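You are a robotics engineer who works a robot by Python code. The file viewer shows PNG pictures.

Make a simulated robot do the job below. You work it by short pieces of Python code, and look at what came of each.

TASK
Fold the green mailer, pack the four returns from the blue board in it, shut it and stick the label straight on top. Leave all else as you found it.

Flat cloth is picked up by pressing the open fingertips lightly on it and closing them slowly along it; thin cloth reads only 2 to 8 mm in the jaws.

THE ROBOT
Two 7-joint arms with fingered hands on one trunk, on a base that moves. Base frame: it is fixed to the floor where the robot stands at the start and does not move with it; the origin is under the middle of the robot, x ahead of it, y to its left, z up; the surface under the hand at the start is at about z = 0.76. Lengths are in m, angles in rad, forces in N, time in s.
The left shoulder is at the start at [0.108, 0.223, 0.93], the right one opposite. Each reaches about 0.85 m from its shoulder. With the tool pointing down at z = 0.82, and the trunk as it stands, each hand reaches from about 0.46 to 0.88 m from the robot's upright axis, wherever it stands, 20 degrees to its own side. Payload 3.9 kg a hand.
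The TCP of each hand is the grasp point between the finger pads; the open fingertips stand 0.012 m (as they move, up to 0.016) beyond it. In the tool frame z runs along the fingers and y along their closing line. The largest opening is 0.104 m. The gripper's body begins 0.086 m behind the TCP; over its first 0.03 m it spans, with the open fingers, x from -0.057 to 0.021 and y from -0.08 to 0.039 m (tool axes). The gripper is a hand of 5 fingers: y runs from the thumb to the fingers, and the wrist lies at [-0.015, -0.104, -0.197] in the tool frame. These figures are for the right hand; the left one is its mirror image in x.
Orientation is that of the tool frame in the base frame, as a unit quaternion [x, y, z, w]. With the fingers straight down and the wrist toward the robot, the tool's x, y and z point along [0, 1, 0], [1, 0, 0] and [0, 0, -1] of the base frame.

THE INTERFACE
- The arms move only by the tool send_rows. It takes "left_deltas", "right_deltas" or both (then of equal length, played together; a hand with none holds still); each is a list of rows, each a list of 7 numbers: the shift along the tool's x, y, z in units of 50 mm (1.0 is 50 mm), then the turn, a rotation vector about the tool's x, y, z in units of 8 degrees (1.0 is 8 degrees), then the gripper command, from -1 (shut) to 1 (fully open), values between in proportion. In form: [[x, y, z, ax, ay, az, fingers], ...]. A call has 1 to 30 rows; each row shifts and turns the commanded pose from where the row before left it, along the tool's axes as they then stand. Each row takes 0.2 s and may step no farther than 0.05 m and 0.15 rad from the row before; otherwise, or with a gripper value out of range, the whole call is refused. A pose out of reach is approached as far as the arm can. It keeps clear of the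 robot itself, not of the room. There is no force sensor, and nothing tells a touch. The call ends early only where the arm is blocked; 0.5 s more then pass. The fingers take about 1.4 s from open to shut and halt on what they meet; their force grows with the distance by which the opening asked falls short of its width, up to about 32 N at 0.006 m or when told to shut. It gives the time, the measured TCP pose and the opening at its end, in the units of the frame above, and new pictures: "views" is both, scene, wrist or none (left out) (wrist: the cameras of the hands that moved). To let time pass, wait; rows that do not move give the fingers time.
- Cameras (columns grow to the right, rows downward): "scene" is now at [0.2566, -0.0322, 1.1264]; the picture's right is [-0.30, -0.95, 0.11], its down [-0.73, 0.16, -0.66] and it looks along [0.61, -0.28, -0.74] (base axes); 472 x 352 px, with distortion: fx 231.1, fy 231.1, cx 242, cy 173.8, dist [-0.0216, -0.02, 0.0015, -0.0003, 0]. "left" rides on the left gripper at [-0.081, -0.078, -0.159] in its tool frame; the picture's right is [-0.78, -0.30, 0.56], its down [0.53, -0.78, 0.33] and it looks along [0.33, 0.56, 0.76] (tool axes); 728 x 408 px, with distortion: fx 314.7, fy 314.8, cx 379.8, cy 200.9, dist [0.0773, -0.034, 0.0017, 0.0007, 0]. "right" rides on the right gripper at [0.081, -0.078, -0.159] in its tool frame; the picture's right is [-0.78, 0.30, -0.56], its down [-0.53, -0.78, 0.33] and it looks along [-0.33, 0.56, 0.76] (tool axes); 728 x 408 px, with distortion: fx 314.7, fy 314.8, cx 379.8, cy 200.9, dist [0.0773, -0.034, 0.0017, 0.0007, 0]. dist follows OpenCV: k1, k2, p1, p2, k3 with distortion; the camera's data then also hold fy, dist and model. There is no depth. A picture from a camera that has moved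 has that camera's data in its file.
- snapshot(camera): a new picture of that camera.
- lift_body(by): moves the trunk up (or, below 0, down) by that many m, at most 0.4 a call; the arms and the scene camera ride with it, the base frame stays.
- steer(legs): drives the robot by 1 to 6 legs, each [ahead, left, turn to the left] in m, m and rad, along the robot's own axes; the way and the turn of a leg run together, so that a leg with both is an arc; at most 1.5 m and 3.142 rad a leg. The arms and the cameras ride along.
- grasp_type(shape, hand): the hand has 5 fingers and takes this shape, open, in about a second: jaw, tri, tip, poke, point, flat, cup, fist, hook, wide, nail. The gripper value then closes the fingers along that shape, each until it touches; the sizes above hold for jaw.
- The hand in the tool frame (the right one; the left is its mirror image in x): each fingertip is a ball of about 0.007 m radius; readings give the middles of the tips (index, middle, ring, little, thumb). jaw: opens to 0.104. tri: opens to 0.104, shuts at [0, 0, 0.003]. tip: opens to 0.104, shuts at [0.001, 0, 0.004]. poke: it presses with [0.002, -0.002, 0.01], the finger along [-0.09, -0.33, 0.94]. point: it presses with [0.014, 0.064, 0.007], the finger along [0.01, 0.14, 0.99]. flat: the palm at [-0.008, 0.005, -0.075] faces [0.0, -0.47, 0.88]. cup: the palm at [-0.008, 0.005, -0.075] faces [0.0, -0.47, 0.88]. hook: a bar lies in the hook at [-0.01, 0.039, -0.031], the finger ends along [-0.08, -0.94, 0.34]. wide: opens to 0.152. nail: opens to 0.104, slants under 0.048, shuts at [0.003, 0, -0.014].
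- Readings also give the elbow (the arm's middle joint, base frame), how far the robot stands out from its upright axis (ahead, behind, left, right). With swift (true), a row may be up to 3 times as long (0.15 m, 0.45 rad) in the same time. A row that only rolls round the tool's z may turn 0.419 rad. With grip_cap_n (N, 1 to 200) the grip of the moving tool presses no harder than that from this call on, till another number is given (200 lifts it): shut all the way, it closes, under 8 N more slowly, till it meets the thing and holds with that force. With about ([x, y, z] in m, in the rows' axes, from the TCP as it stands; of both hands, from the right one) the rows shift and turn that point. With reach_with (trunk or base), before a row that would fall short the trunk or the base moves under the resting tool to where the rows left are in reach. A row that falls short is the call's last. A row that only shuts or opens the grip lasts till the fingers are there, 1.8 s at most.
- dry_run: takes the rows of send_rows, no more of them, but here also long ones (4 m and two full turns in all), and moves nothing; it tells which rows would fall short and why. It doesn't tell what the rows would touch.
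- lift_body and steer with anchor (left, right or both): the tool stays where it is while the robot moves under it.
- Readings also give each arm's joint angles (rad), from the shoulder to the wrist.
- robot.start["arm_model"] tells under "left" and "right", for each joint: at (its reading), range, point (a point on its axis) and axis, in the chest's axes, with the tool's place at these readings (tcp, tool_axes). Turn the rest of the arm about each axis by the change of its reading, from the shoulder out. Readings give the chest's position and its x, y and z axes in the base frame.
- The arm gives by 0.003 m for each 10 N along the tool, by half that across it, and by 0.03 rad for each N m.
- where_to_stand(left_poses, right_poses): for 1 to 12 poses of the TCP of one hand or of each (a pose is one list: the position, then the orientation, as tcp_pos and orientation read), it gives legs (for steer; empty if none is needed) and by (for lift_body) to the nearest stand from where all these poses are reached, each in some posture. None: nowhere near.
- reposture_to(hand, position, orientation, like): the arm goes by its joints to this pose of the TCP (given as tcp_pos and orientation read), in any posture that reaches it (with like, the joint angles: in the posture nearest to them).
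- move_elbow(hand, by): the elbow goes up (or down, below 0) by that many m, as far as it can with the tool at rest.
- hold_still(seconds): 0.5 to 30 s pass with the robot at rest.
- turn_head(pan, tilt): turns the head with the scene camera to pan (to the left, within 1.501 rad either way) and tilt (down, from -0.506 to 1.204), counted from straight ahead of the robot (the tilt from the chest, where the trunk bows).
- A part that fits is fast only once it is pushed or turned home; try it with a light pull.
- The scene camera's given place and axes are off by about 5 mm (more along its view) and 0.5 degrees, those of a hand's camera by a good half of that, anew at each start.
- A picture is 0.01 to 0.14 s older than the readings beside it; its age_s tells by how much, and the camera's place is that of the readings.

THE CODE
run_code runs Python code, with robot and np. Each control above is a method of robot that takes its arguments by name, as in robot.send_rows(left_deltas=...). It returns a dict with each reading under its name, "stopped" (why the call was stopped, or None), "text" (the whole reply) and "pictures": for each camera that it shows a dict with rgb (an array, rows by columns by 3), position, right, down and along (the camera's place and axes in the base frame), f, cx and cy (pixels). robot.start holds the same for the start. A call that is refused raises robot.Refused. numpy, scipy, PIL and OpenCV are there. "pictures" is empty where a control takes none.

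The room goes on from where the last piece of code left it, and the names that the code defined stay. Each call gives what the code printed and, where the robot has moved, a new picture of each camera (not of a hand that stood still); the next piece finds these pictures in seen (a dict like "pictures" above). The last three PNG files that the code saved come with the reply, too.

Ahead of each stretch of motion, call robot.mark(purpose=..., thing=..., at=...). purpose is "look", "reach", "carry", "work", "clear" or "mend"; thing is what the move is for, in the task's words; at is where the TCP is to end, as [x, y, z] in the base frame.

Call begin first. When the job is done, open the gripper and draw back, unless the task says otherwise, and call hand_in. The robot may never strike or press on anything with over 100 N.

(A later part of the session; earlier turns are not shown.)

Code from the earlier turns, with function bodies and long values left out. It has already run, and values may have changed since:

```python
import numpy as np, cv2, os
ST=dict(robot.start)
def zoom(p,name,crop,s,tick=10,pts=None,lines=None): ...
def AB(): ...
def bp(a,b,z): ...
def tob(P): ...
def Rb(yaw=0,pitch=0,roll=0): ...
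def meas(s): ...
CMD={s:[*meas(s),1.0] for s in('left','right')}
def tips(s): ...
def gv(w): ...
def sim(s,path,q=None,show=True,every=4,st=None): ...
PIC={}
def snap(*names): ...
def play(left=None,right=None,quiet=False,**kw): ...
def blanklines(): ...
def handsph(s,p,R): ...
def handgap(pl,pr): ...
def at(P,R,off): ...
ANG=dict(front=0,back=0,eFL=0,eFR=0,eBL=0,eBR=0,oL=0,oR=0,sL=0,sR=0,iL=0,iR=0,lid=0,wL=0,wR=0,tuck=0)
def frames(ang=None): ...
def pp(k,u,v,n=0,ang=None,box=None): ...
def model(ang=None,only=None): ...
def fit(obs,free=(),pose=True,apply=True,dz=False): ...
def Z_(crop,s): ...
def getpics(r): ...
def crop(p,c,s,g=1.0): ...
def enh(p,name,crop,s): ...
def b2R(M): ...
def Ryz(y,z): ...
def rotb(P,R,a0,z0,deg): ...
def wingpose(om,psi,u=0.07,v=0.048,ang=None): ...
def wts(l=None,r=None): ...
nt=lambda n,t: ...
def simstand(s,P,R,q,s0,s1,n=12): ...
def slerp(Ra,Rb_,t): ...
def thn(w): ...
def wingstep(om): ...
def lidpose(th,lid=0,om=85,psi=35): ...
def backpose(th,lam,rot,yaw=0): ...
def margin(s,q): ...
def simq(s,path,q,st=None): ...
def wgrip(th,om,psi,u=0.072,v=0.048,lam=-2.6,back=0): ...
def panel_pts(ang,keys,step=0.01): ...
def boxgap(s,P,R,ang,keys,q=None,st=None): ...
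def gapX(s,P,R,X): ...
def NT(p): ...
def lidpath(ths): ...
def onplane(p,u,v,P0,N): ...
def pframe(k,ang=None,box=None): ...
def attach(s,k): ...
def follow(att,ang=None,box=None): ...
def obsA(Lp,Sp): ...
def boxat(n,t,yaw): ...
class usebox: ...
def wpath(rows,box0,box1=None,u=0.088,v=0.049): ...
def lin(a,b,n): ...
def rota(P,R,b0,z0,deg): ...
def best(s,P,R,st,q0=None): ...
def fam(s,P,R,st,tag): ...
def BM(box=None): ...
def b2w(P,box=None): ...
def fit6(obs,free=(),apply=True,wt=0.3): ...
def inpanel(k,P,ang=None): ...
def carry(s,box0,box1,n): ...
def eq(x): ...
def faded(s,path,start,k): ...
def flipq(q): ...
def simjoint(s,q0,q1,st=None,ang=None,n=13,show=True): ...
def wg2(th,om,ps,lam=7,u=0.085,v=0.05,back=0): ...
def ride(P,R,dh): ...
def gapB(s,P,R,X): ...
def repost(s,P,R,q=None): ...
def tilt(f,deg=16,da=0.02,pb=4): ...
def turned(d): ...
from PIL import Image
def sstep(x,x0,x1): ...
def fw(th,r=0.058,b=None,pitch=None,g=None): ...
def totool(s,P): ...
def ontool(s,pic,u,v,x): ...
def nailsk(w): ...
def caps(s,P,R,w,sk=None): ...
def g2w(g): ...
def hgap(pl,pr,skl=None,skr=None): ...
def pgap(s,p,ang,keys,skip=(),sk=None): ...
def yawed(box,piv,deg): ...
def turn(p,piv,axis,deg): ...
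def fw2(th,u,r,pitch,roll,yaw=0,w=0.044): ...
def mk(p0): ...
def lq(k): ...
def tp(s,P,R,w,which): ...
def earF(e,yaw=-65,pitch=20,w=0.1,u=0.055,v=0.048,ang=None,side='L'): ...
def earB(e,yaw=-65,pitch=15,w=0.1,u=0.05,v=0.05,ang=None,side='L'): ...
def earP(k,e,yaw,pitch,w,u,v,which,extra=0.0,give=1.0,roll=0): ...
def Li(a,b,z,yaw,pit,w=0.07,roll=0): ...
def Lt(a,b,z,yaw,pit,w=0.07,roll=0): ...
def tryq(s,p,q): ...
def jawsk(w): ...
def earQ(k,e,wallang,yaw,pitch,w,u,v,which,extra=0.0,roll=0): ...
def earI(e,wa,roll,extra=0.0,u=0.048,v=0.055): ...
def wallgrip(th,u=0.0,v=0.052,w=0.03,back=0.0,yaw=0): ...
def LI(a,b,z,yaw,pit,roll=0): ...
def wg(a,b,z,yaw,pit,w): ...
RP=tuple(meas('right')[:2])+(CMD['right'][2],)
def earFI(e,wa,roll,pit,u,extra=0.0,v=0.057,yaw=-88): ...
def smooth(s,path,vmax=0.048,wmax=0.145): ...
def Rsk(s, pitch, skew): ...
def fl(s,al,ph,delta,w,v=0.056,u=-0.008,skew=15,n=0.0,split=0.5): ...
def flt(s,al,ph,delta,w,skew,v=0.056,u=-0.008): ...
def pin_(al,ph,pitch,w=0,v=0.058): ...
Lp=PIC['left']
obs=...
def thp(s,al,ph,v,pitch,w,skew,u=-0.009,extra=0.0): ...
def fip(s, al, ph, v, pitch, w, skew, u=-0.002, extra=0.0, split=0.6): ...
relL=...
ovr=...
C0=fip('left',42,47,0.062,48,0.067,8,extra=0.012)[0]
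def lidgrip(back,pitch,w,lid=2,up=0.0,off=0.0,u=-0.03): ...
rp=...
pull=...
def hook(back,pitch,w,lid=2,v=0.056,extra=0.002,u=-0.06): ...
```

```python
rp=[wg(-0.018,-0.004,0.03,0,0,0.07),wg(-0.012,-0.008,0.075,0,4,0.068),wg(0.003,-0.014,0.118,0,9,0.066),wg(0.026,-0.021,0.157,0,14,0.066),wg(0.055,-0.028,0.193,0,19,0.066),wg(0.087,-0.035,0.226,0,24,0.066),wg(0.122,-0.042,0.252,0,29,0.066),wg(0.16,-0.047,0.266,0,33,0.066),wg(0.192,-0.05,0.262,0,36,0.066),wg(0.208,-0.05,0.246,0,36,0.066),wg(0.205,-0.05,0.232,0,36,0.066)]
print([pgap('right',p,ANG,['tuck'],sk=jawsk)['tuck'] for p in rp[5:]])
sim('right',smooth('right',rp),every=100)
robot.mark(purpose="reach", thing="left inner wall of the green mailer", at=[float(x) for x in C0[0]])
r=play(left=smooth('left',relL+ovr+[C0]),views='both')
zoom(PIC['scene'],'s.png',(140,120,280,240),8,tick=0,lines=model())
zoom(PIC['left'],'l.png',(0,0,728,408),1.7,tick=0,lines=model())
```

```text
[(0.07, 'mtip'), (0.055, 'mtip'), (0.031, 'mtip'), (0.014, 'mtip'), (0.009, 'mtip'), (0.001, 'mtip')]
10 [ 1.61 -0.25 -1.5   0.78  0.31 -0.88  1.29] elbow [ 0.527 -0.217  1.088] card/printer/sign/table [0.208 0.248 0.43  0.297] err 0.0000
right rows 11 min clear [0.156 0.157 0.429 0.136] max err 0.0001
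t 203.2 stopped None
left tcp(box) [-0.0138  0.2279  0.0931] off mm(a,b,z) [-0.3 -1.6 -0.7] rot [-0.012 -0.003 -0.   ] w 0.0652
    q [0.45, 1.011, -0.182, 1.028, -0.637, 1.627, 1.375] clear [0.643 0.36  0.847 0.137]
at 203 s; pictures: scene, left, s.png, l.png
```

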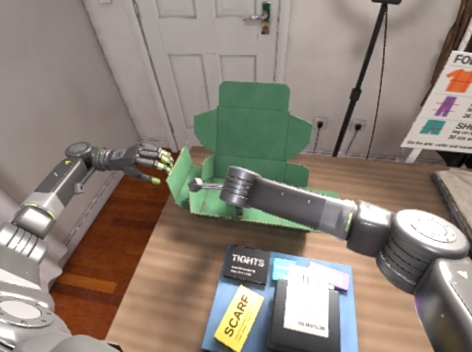

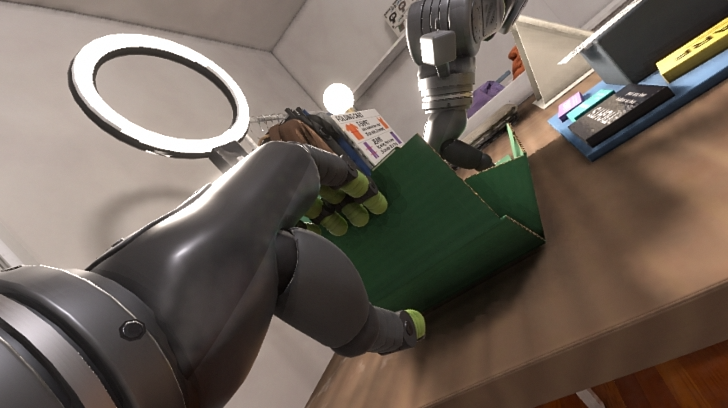

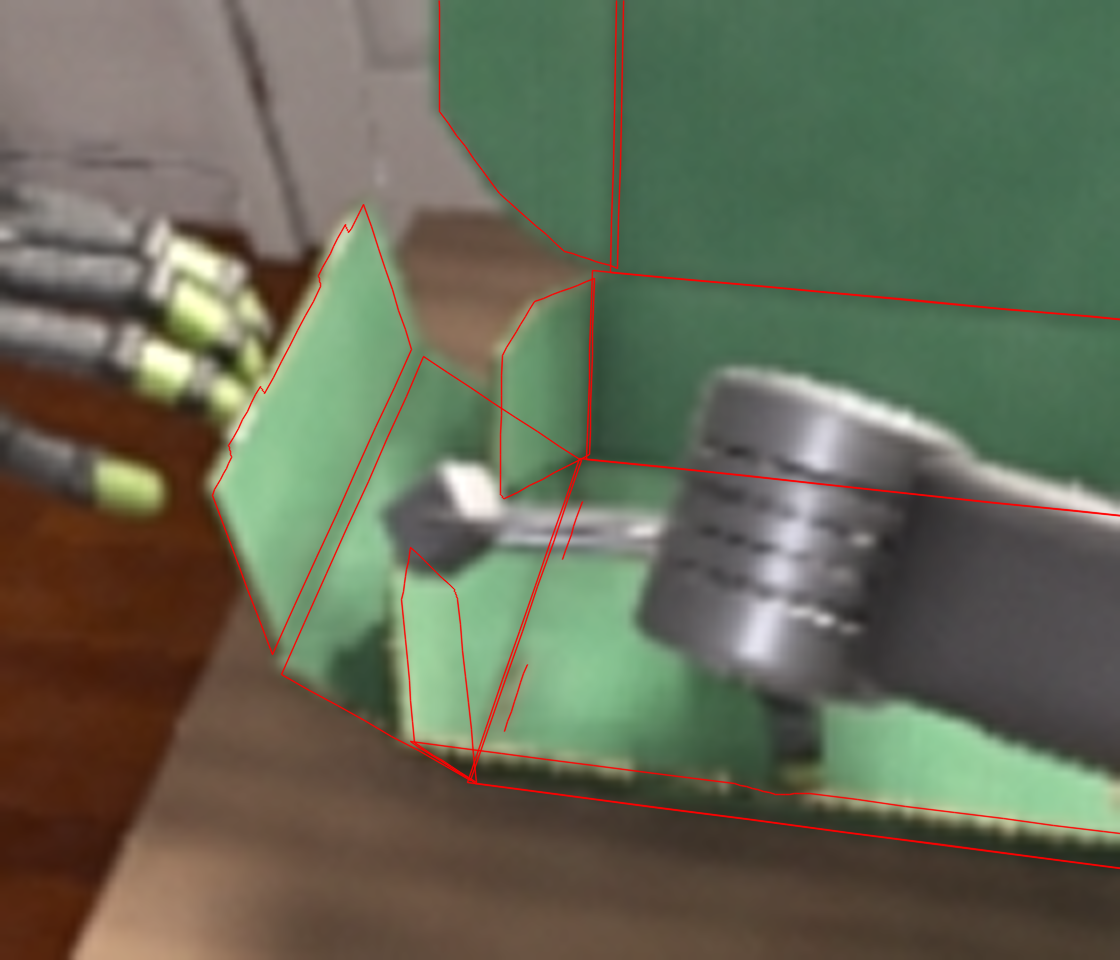

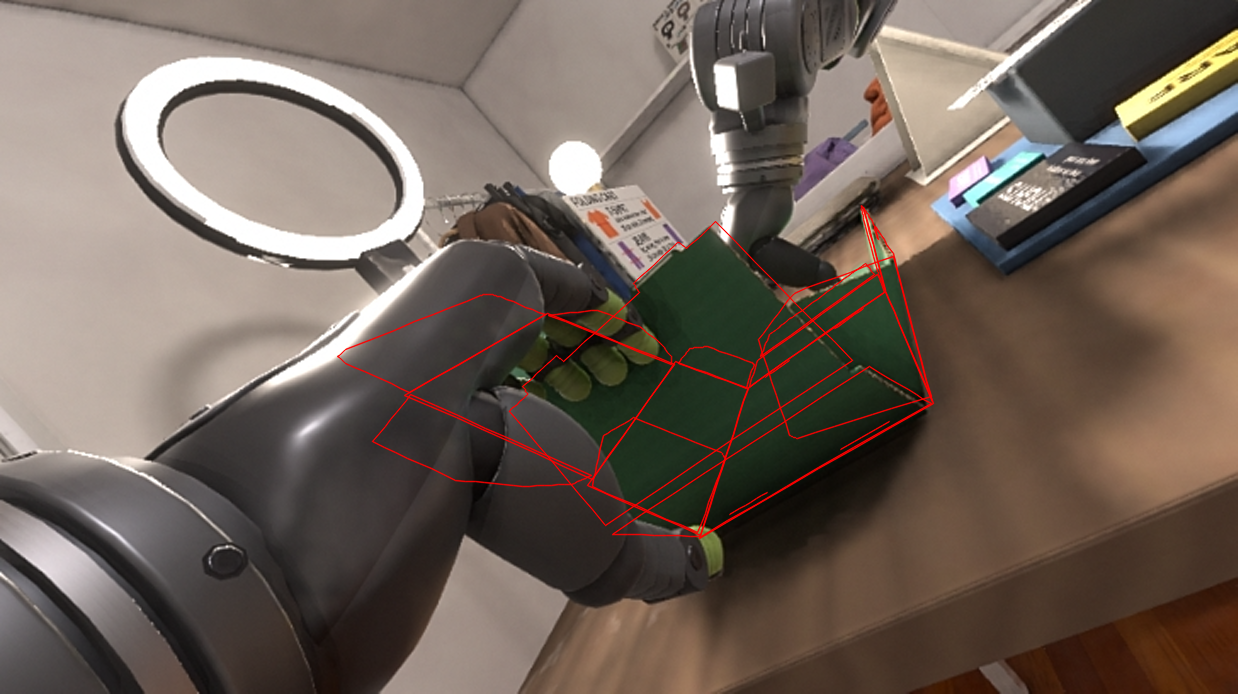

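```python
def cg(s,al,ph,v,vo,skew=6,u=-0.002,split=0.6,textra=0.0,fextra=0.0):
    # C-grip: middle fingertip on inner wall at v, thumb on outer wall at vo
    k='L' if s=='left' else 'R'; a=dict(ANG); a['o'+k]=al; a['s'+k]=ph*split; a['i'+k]=ph*(1-split)
    F=pp('i'+k,u,v,-0.009-fextra,a); T=pp('o'+k,u,vo,-0.0098-textra,a)
    d=tob(F)-tob(T); sg=1 if s=='left' else -1
    L=np.hypot(d[1],d[2]); pitch=np.degrees(np.arctan2(d[2],-sg*d[1]))+np.degrees(0.002/L)
    w=L-0.015; R=Rsk(s,pitch,skew)
    return (F-R@np.array([0.011*sg,w/2+0.007,0.004]),R,gv(max(w,0.0))),a,round(pitch,1),round(w,4)
c1=cg('left',56,84,0.057,0.056); print(c1[2:])
pl=[fip('left',*s_)[0] for s_ in ((43,48,0.064,49,0.066,8),(48,58,0.062,52,0.066,7),(52,70,0.06,56,0.066,7),(55,80,0.058,60,0.066,6))]+[c1[0]]
for p in pl: print(np.round(tob(p[0]),3),hgap(p,RP,jawsk,jawsk))
print(pgap('left',c1[0],c1[1],['iL','oL'],sk=jawsk),pgap('left',c1[0],c1[1],['iL','oL'],sk=jawsk,skip=('ttip','mtip','itip','rtip')))
sim('left',smooth('left',pl),every=100)
robot.mark(purpose="work", thing="left inner wall of the green mailer", at=[float(x) for x in c1[0][0]])
r=play(left=smooth('left',pl),views='both')
zoom(PIC['scene'],'s.png',(140,120,280,240),8,tick=0,lines=model(c1[1]))
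zoom(PIC['left'],'l.png',(0,0,728,408),1.7,tick=0,lines=model(c1[1]))
```

```text
(np.float64(65.8), np.float64(0.0669))
[-0.013  0.213  0.097] (0.112, 'itip', 'c')
[-0.013  0.189  0.099] (0.095, 'itip', 'c')
[-0.013  0.166  0.094] (0.083, 'itip', 'c')
[-0.013  0.149  0.087] (0.078, 'itip', 'c')
[-0.013  0.141  0.081] (0.077, 'itip', 'c')
{'iL': (-0.0, 'itip'), 'oL': (0.0, 'ttip')} {'iL': (0.017, 'i'), 'oL': (0.015, 't')}
4 [ 0.44  0.79 -0.18  1.04 -0.53  1.59  1.36] elbow [0.65  0.385 0.89 ] card/printer/sign/table [0.643 0.353 0.77  0.068] err 0.0000
left rows 5 min clear [0.643 0.353 0.77  0.068] max err 0.0000
t 204.8 stopped None
left tcp(box) [-0.014   0.1397  0.0795] off mm(a,b,z) [-0.7 -1.5 -1.6] rot [-0.006  0.004  0.002] w 0.0671
    q [0.422, 0.78, -0.155, 1.042, -0.541, 1.595, 1.368] clear [0.642 0.352 0.771 0.065]
at 205 s; pictures: scene, left, s.png, l.png
```

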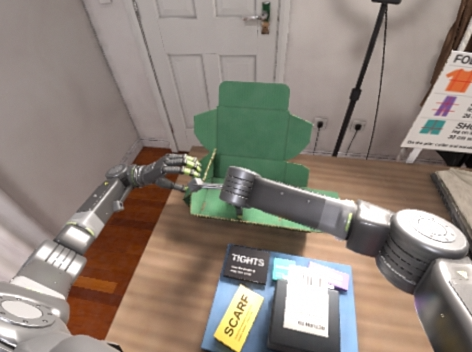

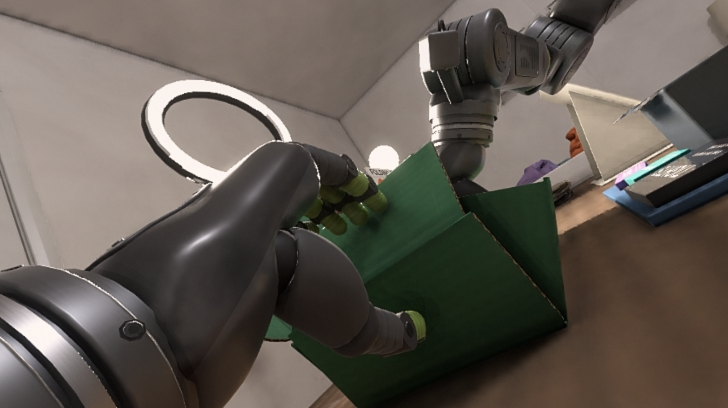

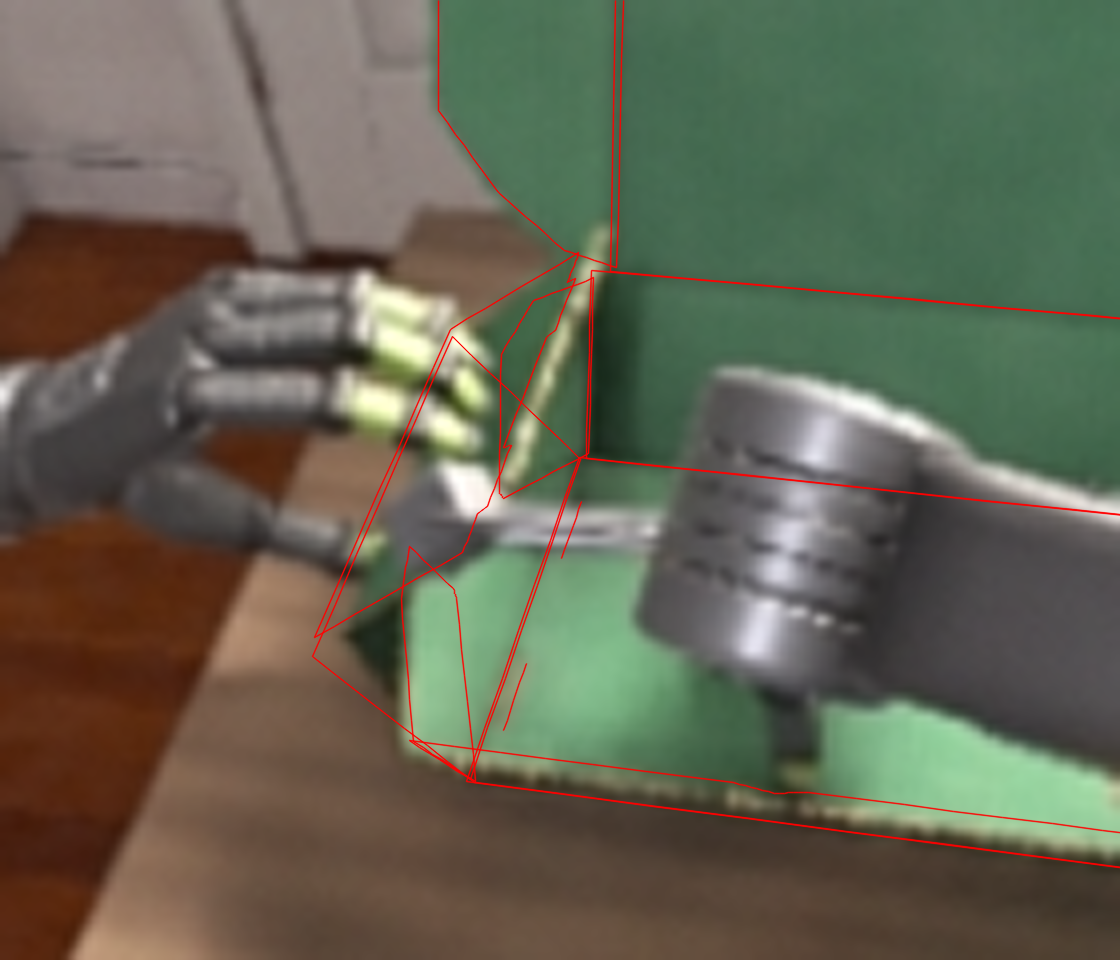

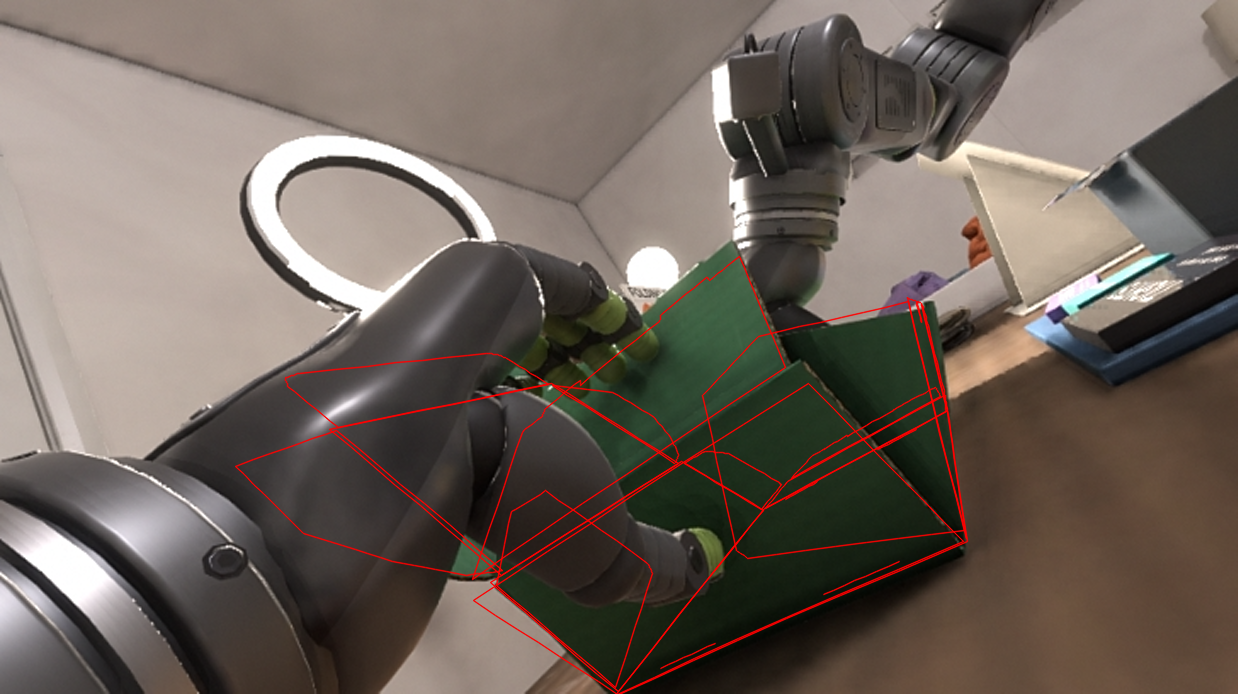

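```python
Lp=PIC['left'];Sp=PIC['scene']
ANG.update(oL=65,sL=42,iL=30)
obs=[(Lp,'iL',-0.0703,0.0766,733/1.7,242/1.7),(Lp,'oL',-0.0774,0.0776,803/1.7,365/1.7),(Lp,'front',0.116,0.0768,932/1.7,302/1.7),(Lp,'oL',-0.0774,0,964/1.7,546/1.7),
(Sp,'iL',0.0703,0.0766,140+603/8,120+226/8),(Sp,'oL',-0.0774,0.0776,140+345/8,120+636/8)]
fit(obs,free=('front','oL','iL'),pose=False)
print('middle',inpanel('iL',tips('left')[1]),'thumb',inpanel('oL',tips('left')[4]))
LP=tuple(meas('left')[:2])+(CMD['left'][2],)
print([hgap(LP,p,jawsk,jawsk)[0] for p in rp],[pgap('right',p,ANG,['iL'],sk=jawsk)['iL'][0] for p in rp[:5]])
robot.mark(purpose="reach", thing="lid of the green mailer", at=[float(x) for x in rp[-1][0]])
r=play(right=smooth('right',rp),views='both'); snap('left')
zoom(PIC['scene'],'s.png',(100,40,400,300),4,tick=0,lines=model())
zoom(PIC['right'],'r.png',(0,0,728,408),1.7,tick=0,lines=model())
```

```text
box [ 0.8249 -0.036   0.761 ] yaw -20.98 moved [ 0.  0. -0.] {'front': np.float64(61.9), 'oL': np.float64(63.8), 'iL': np.float64(31.7)} res [ 0.3 -0.1 -0.  -1.2 -0.8 -5.5 -0.6 -2.9 -1.5  1.  -1.8  1.3]
middle [[-0.003   0.047  -0.0068]] thumb [[-0.0139  0.0505 -0.0149]]
[0.084, 0.11, 0.121, 0.13, 0.148, 0.174, 0.201, 0.22, 0.213, 0.202, 0.19] [0.043, 0.081, 0.09, 0.102, 0.118]
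t 207.6 stopped None
right tcp(box) [ 0.2035 -0.0515  0.2332] off mm(a,b,z) [-1.5 -1.5  1.2] rot [-0.     0.003 -0.   ] w 0.0651
    q [1.639, -0.227, -1.545, 0.843, 0.335, -0.916, 1.33] clear [0.202 0.255 0.431 0.299]
at 208 s; pictures: scene, right, s.png, r.png
```

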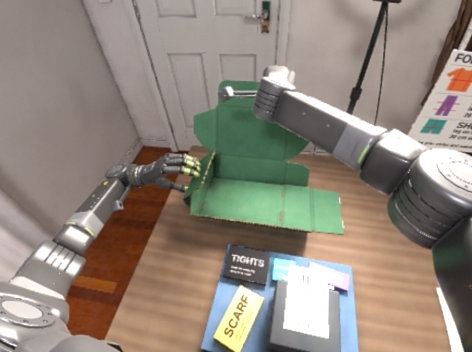

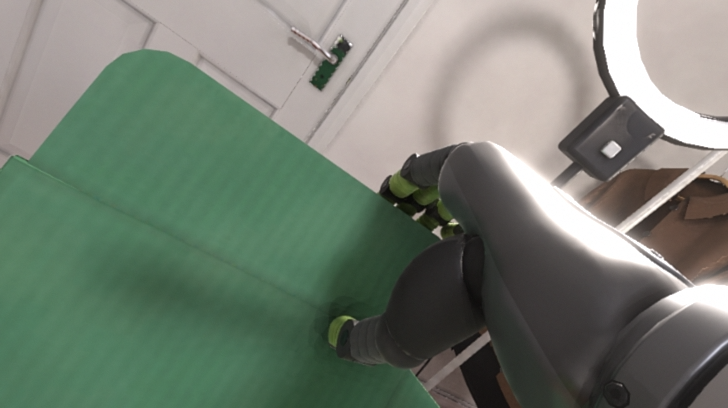

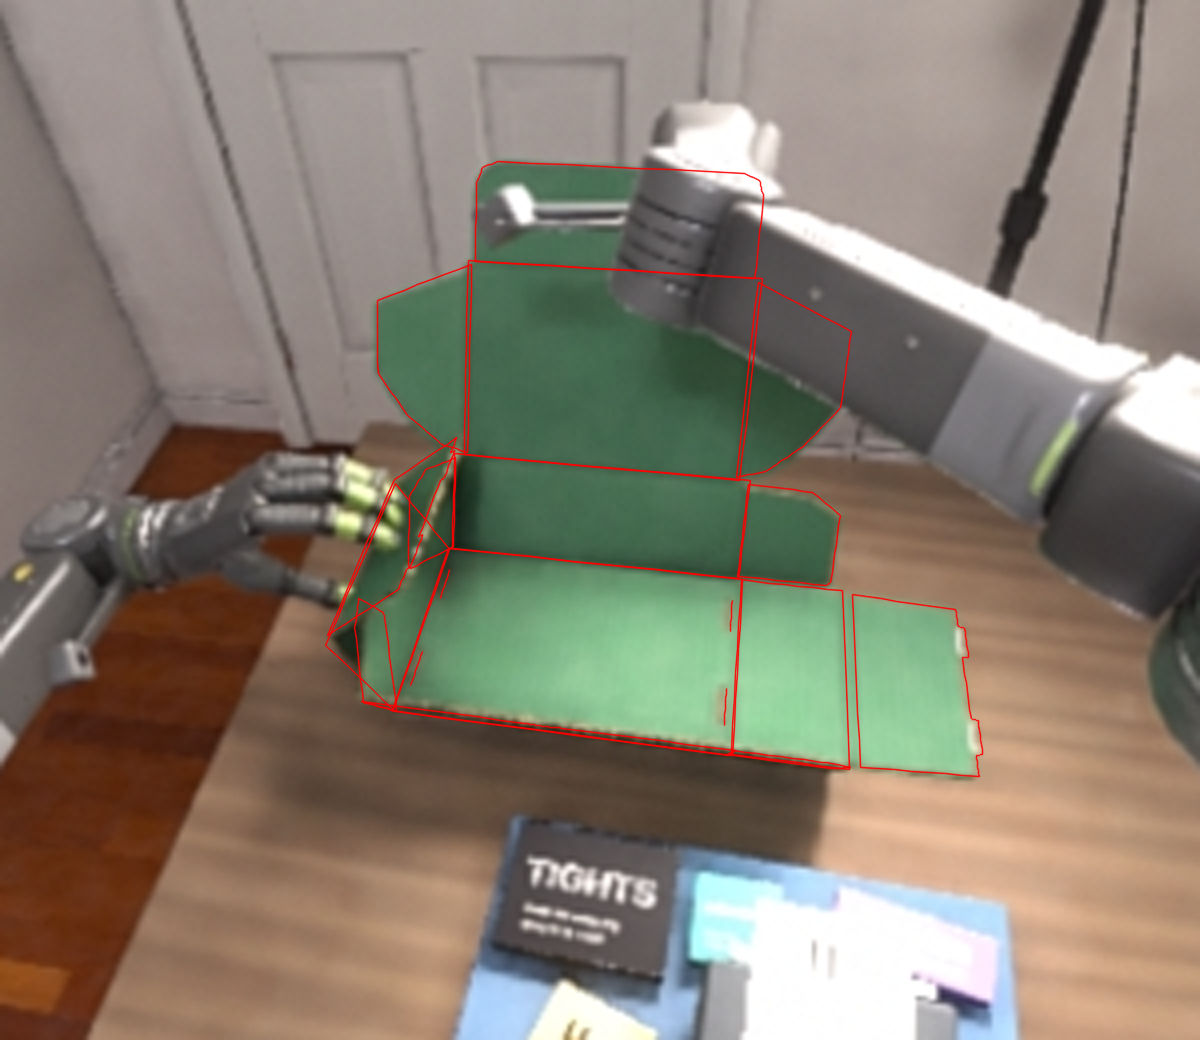

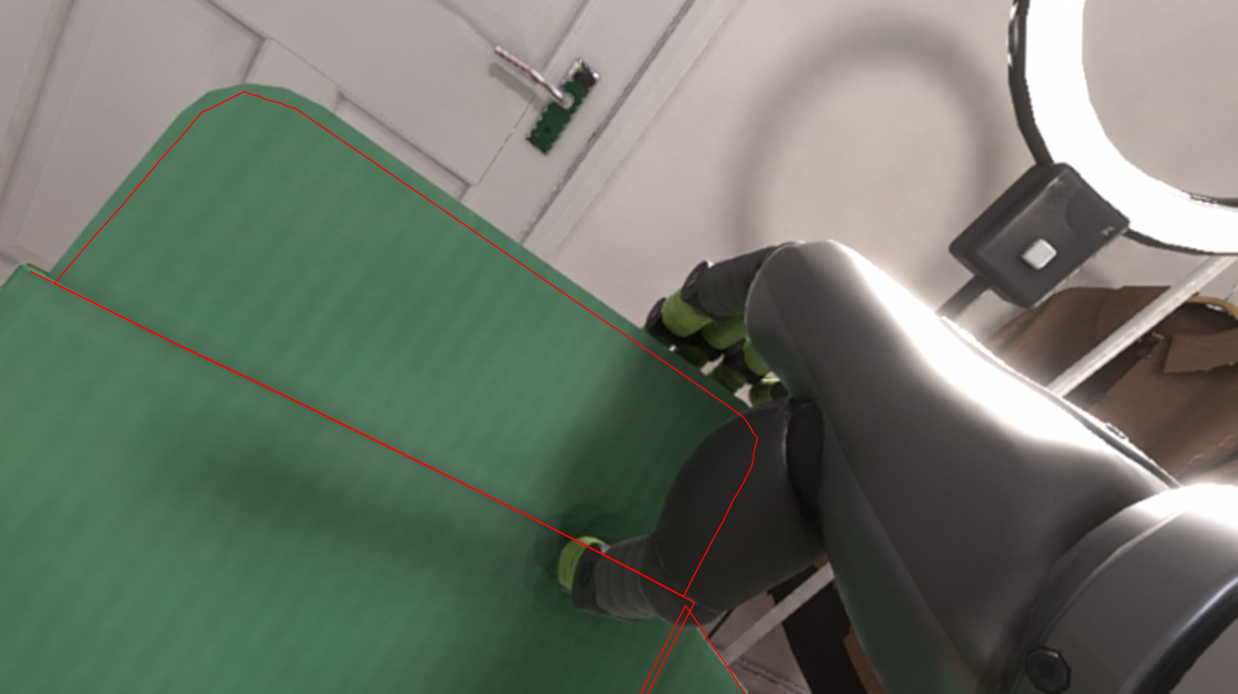

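```python
pull=[hook(b_,p_,w_,lid=l_,v=v_,extra=e_,u=-0.061)[0] for b_,p_,w_,l_,v_,e_ in ((60,31,0.058,3,0.052,0.008),(65,25,0.046,4,0.05,0.004),(71,18,0.032,4,0.05,0.0),(77,12,0.018,4,0.05,0),(82,8,0.008,5,0.05,0))]
E,a=lidgrip(86,4,0,lid=5,u=-0.05); pull+=[E,E,E]
for p in pull: print(np.round(tob(p[0]),3),end=' ')
print(pgap('left',LP,dict(ANG,back=88,lid=5),['wL','lid'],sk=jawsk))
sim('right',smooth('right',pull),every=100)
robot.mark(purpose="work", thing="back wall of the green mailer", at=[float(x) for x in E[0]])
r=play(right=smooth('right',pull),views='both',grip_cap_n=10); snap('left')
ANG.update(back=86,lid=5,eBL=88)
zoom(PIC['scene'],'s.png',(100,40,400,300),4,tick=0,lines=model())
zoom(PIC['left'],'l.png',(0,0,728,408),1.7,tick=0,lines=model())
```

```text
[ 0.191 -0.05   0.226] [ 0.166 -0.05   0.245] [ 0.141 -0.05   0.262] [ 0.12  -0.05   0.274] [ 0.097 -0.05   0.28 ] [ 0.08  -0.05   0.279] [ 0.08  -0.05   0.279] [ 0.08  -0.05   0.279] {'wL': (0.03, 'l'), 'lid': (0.054, 'l')}
7 [ 1.8  -0.17 -1.31  1.02  0.96 -1.43  0.97] elbow [ 0.522 -0.244  1.151] card/printer/sign/table [0.212 0.298 0.458 0.345] err 0.0000
right rows 8 min clear [0.199 0.259 0.432 0.299] max err 0.0001
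t 209.7 stopped None
right tcp(box) [ 0.0802 -0.0504  0.2795] off mm(a,b,z) [-0.2 -0.4  0.6] rot [-0.001  0.001 -0.001] w 0.018
    q [1.885, -0.157, -1.475, 1.021, 1.117, -1.346, 1.031] clear [0.228 0.315 0.46  0.35 ]
at 210 s; pictures: scene, right, s.png, l.png
```

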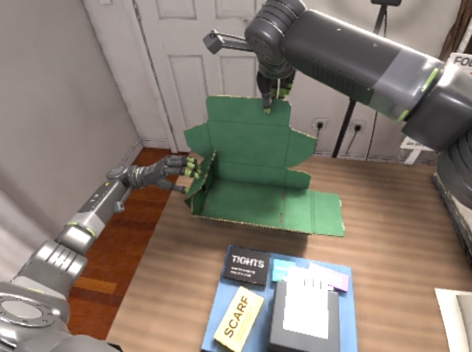

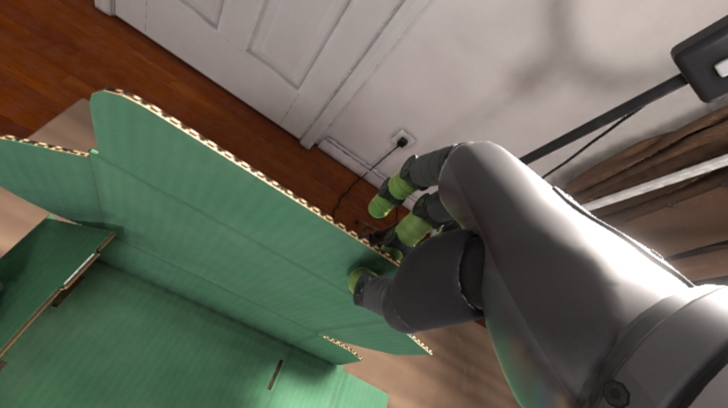

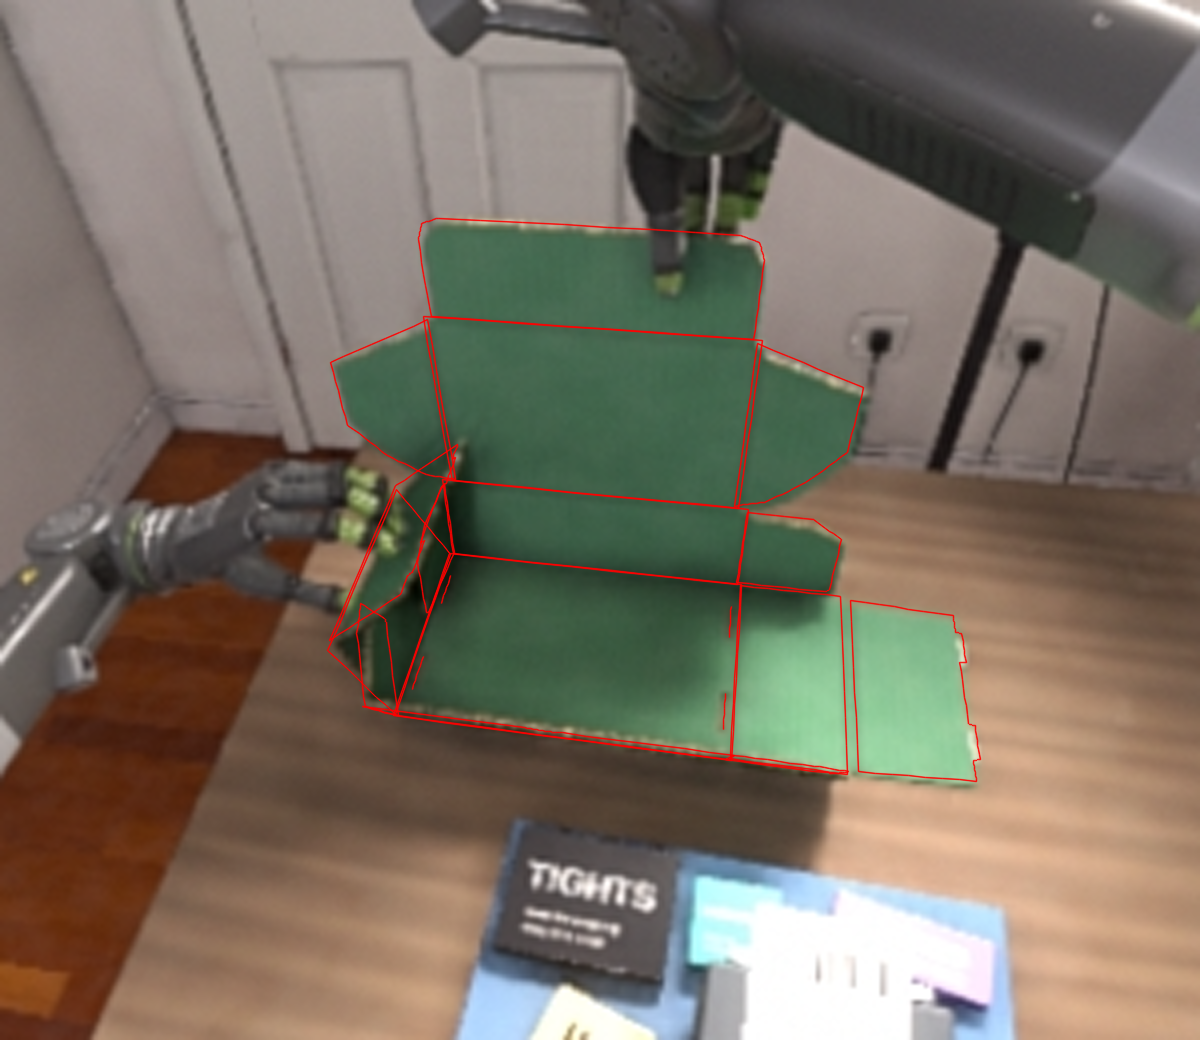

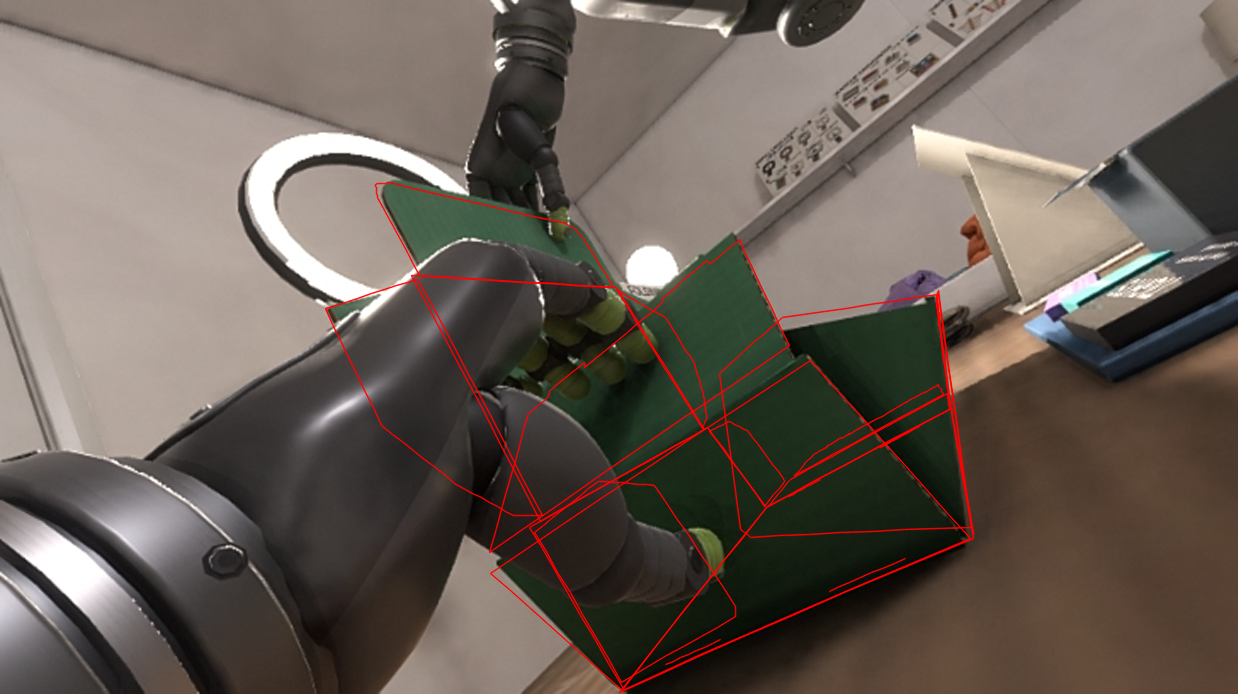

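```python
st=[cg('left',*s_) for s_ in ((68,75,0.049,0.053),(74,77,0.051,0.055),(79,79,0.053,0.057))]
for c in st: print(np.round(tob(c[0][0]),3),c[2:],pgap('left',c[0],c[1],['wL','lid','eFL'],sk=jawsk))
robot.mark(purpose="work", thing="left inner wall of the green mailer", at=[float(x) for x in st[-1][0][0]])
r=play(left=smooth('left',[c[0] for c in st]),views='both'); snap('right')
a=st[-1][1]
zoom(PIC['scene'],'s.png',(160,130,280,240),9,tick=0,lines=model(a))
zoom(PIC['left'],'l.png',(0,0,728,408),1.7,tick=0,lines=model(a))
zoom(PIC['right'],'r.png',(0,150,300,408),4,tick=0)
```

```text
[-0.013  0.13   0.084] (np.float64(64.3), np.float64(0.0636)) {'wL': (0.034, 'l'), 'lid': (0.052, 'l'), 'eFL': (0.006, 'ttip')}
[-0.013  0.121  0.085] (np.float64(55.2), np.float64(0.0637)) {'wL': (0.033, 'l'), 'lid': (0.048, 'l'), 'eFL': (0.005, 'ttip')}
[-0.013  0.112  0.086] (np.float64(47.0), np.float64(0.0639)) {'wL': (0.032, 'p'), 'lid': (0.047, 'l'), 'eFL': (0.006, 'ttip')}
t 211.7 stopped None
left tcp(box) [-0.0144  0.1114  0.0841] off mm(a,b,z) [-1.  -0.5 -1.7] rot [-0.008  0.003 -0.001] w 0.0632
    q [0.407, 0.918, -0.239, 1.346, -0.724, 1.333, 1.501] clear [0.643 0.362 0.735 0.134]
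at 212 s; pictures: scene, right, left, s.png, l.png, r.png
```

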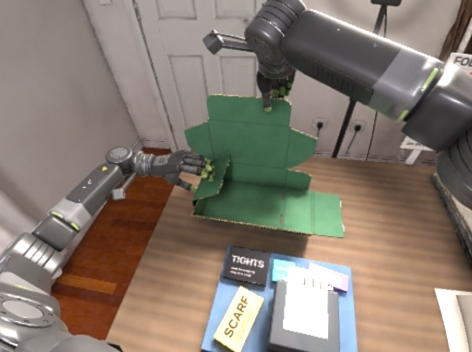

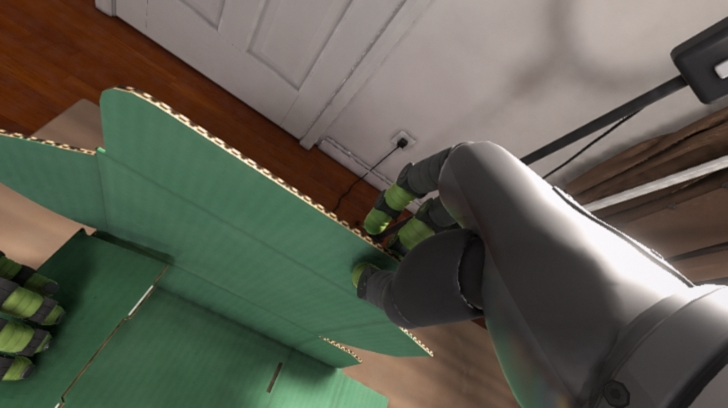

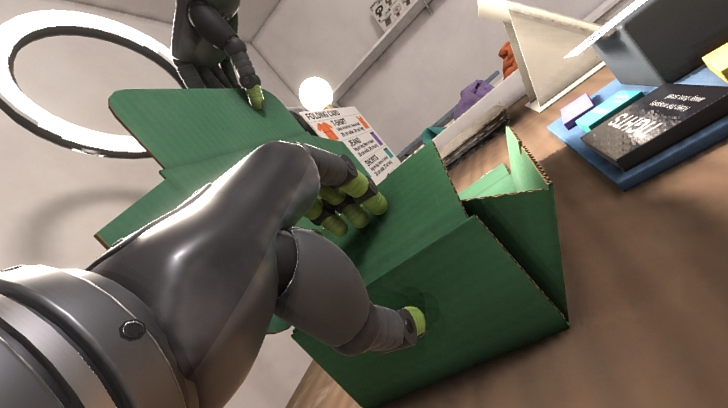

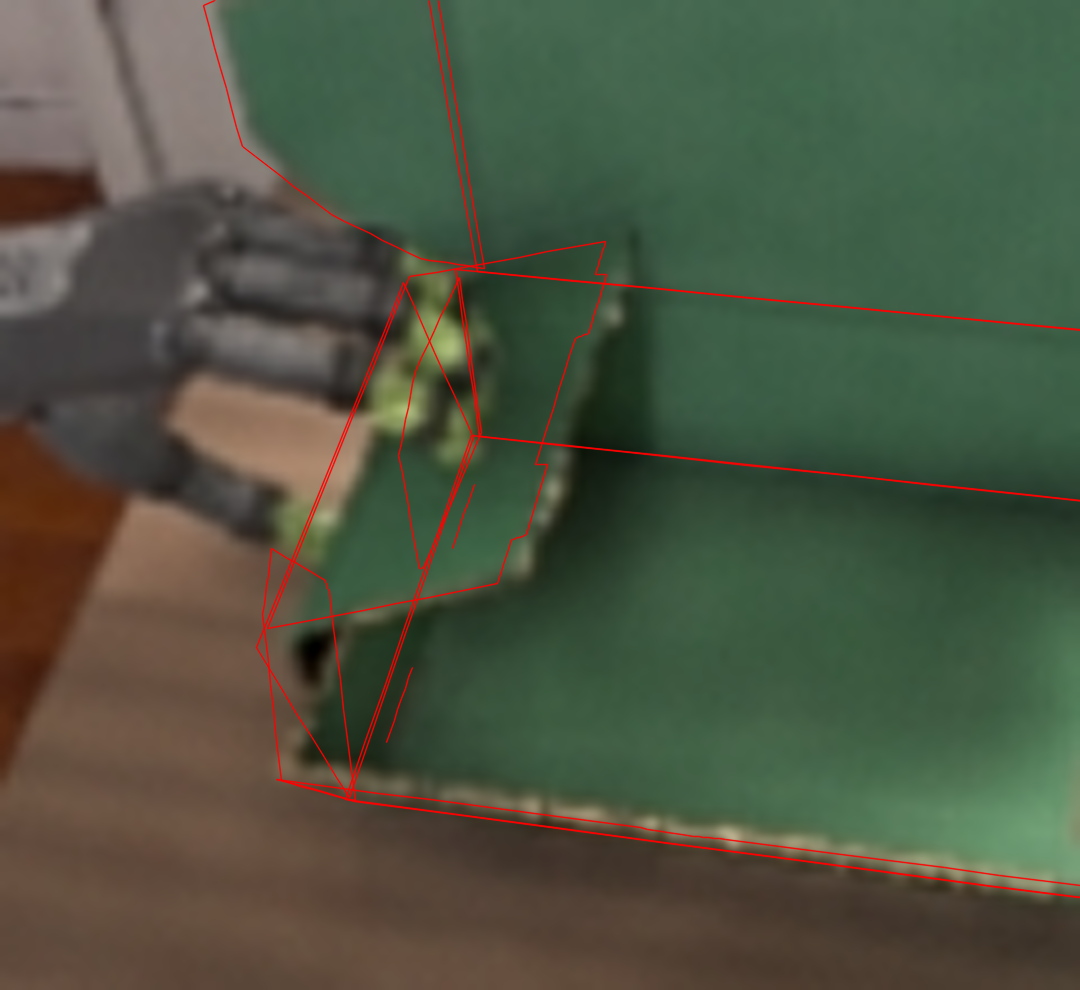

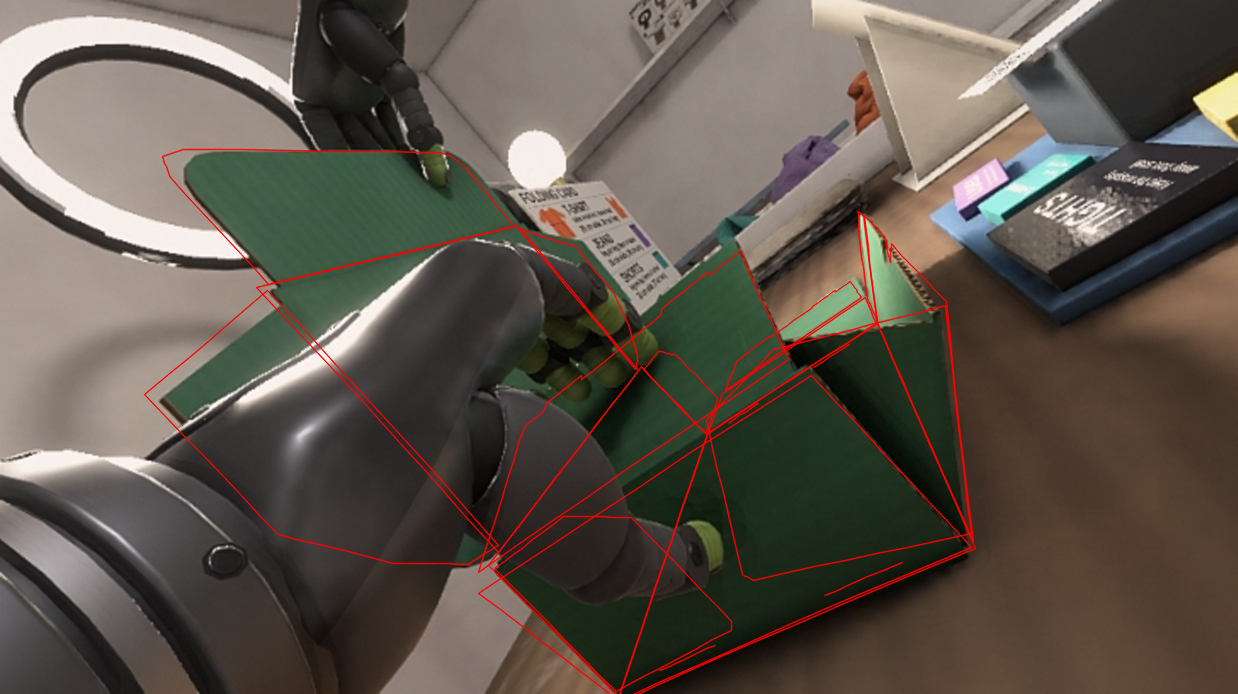

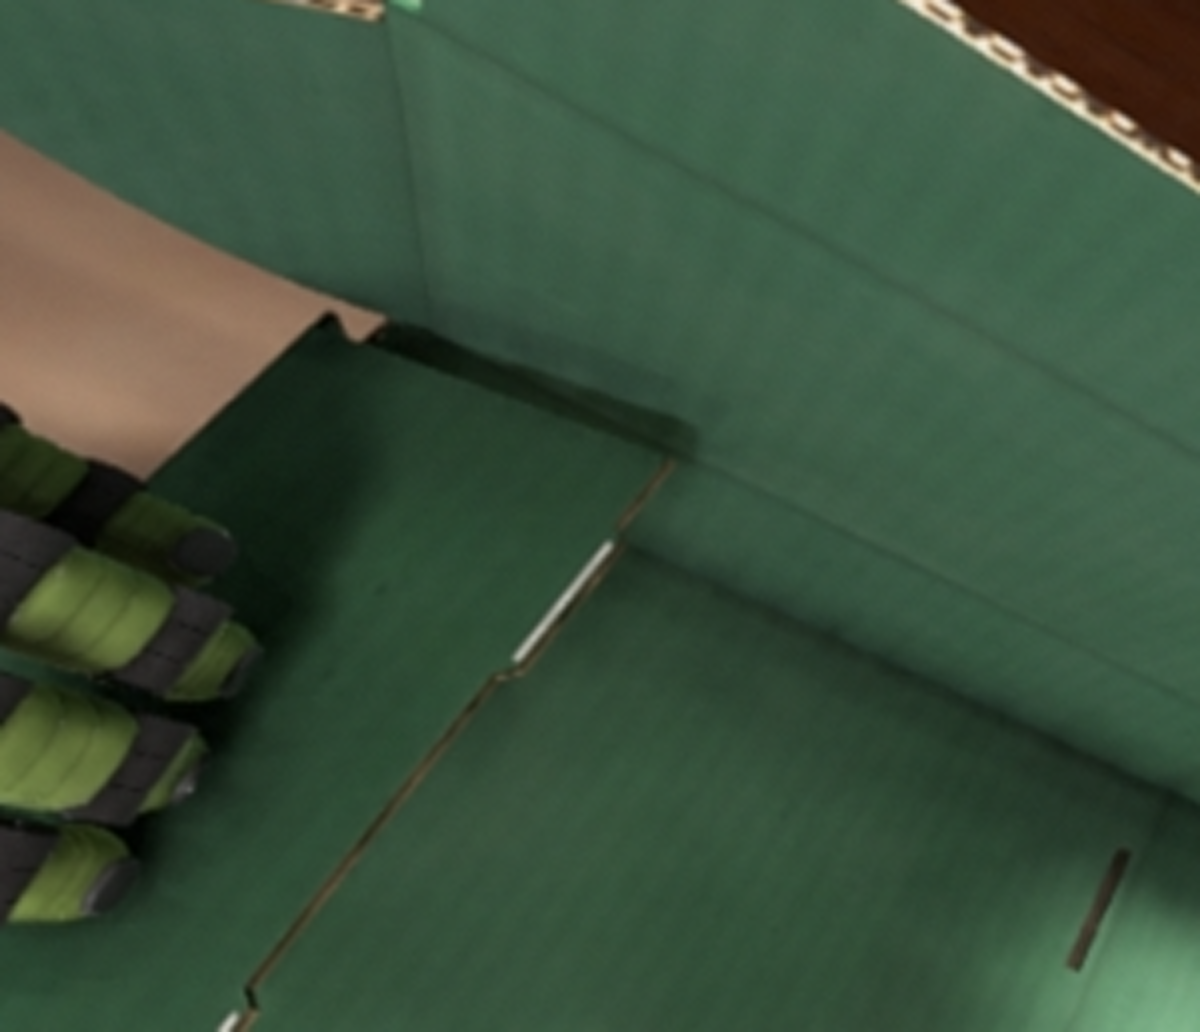

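```python
Lp=PIC['left'];Sp=PIC['scene'];Rp=PIC['right']
ANG.update(oL=80,sL=47,iL=31,eFL=100,front=64)
obs=[(Lp,'iL',-0.0703,0.0766,735/1.7,241/1.7),(Lp,'oL',-0.0774,0.0776,810/1.7,368/1.7),(Lp,'front',0.116,0.0768,940/1.7,312/1.7),(Lp,'oL',-0.0774,0,968/1.7,550/1.7),(Lp,'oL',0.0774,0.0776,497/1.7,570/1.7),
(Lp,'eFR',0.0584,0.071,862/1.7,214/1.7),(Lp,'wL',0.1163,0.07,160/1.7,402/1.7),(Lp,'lid',0.1083,0.1485,268/1.7,287/1.7),
(Rp,'iL',0.0703,0.0766,672/4,150+456/4),(Rp,'oL',0.0774,0.0776,328/4,150+316/4),(Rp,'floor',-0.1115,0.055,1124/4,150+850/4),(Rp,'floor',-0.1115,0.026,1075/4,150+968/4),(Rp,'lid',0.1083,0,430/4,150+318/4),(Rp,'lid',0.1083,0.1485,102,149),
(Sp,'iL',0.0703,0.0766,160+634/9,130+232/9),(Sp,'iL',-0.0703,0.0766,160+522/9,130+575/9),(Sp,'iR',-0.0703,0.0766,343,236)]
fit(obs,free=('front','oL','iL','back','lid'))
print('middle',inpanel('iL',tips('left')[1]),'thumb',inpanel('oL',tips('left')[4]))
for e in (95,100,105,110): print(e,np.round(tob(pp('eFL',0.0745,0.048,0,dict(ANG,eFL=e))),4),np.round(inpanel('iL',pp('eFL',0.0745,0.048,0,dict(ANG,eFL=e))),4))
zoom(enh(PIC['left']) if False else PIC['left'],'l.png',(410,110,600,340),5,tick=0,lines=model(only=['eFL','front','iL','oL']))
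im=PIC['left']['rgb'][110:340,410:600].astype(float); im=(255*(im/255)**0.55).astype(np.uint8); Image.fromarray(im).resize((950,1150),Image.BICUBIC).save('l2.png')
```

```text
box [ 0.8227 -0.0391  0.761 ] yaw -22.54 moved [-0.9 -3.7 -0. ] {'front': np.float64(61.5), 'oL': np.float64(84.8), 'iL': np.float64(23.3), 'back': np.float64(84.2), 'lid': np.float64(6.7)} res [-0.6 -1.  -5.8 -2.1 -0.6 -3.9 -3.6 -2.2 -3.5 -1.1  1.4  5.1 -1.2 -2.3 -1.7  1.9 -1.3  4.  -1.6 -0.  -1.   3.7 -1.1  1.6  2.6  1.1 -2.4 -1.4  0.5 -0.3  0.
 -0.4  1.6  1.8]
middle [[-0.0044  0.0413 -0.0091]] thumb [[-0.0173  0.0521 -0.0163]]
95 [-0.0719  0.1108  0.0903] [[-0.0719  0.0113 -0.0007]]
100 [-0.0724  0.1067  0.09  ] [[-0.0724  0.0149  0.0013]]
105 [-0.0732  0.1026  0.0896] [[-0.0732  0.0184  0.0034]]
110 [-0.0743  0.0986  0.089 ] [[-0.0743  0.0218  0.0056]]
at 212 s; pictures: l.png, l2.png
```

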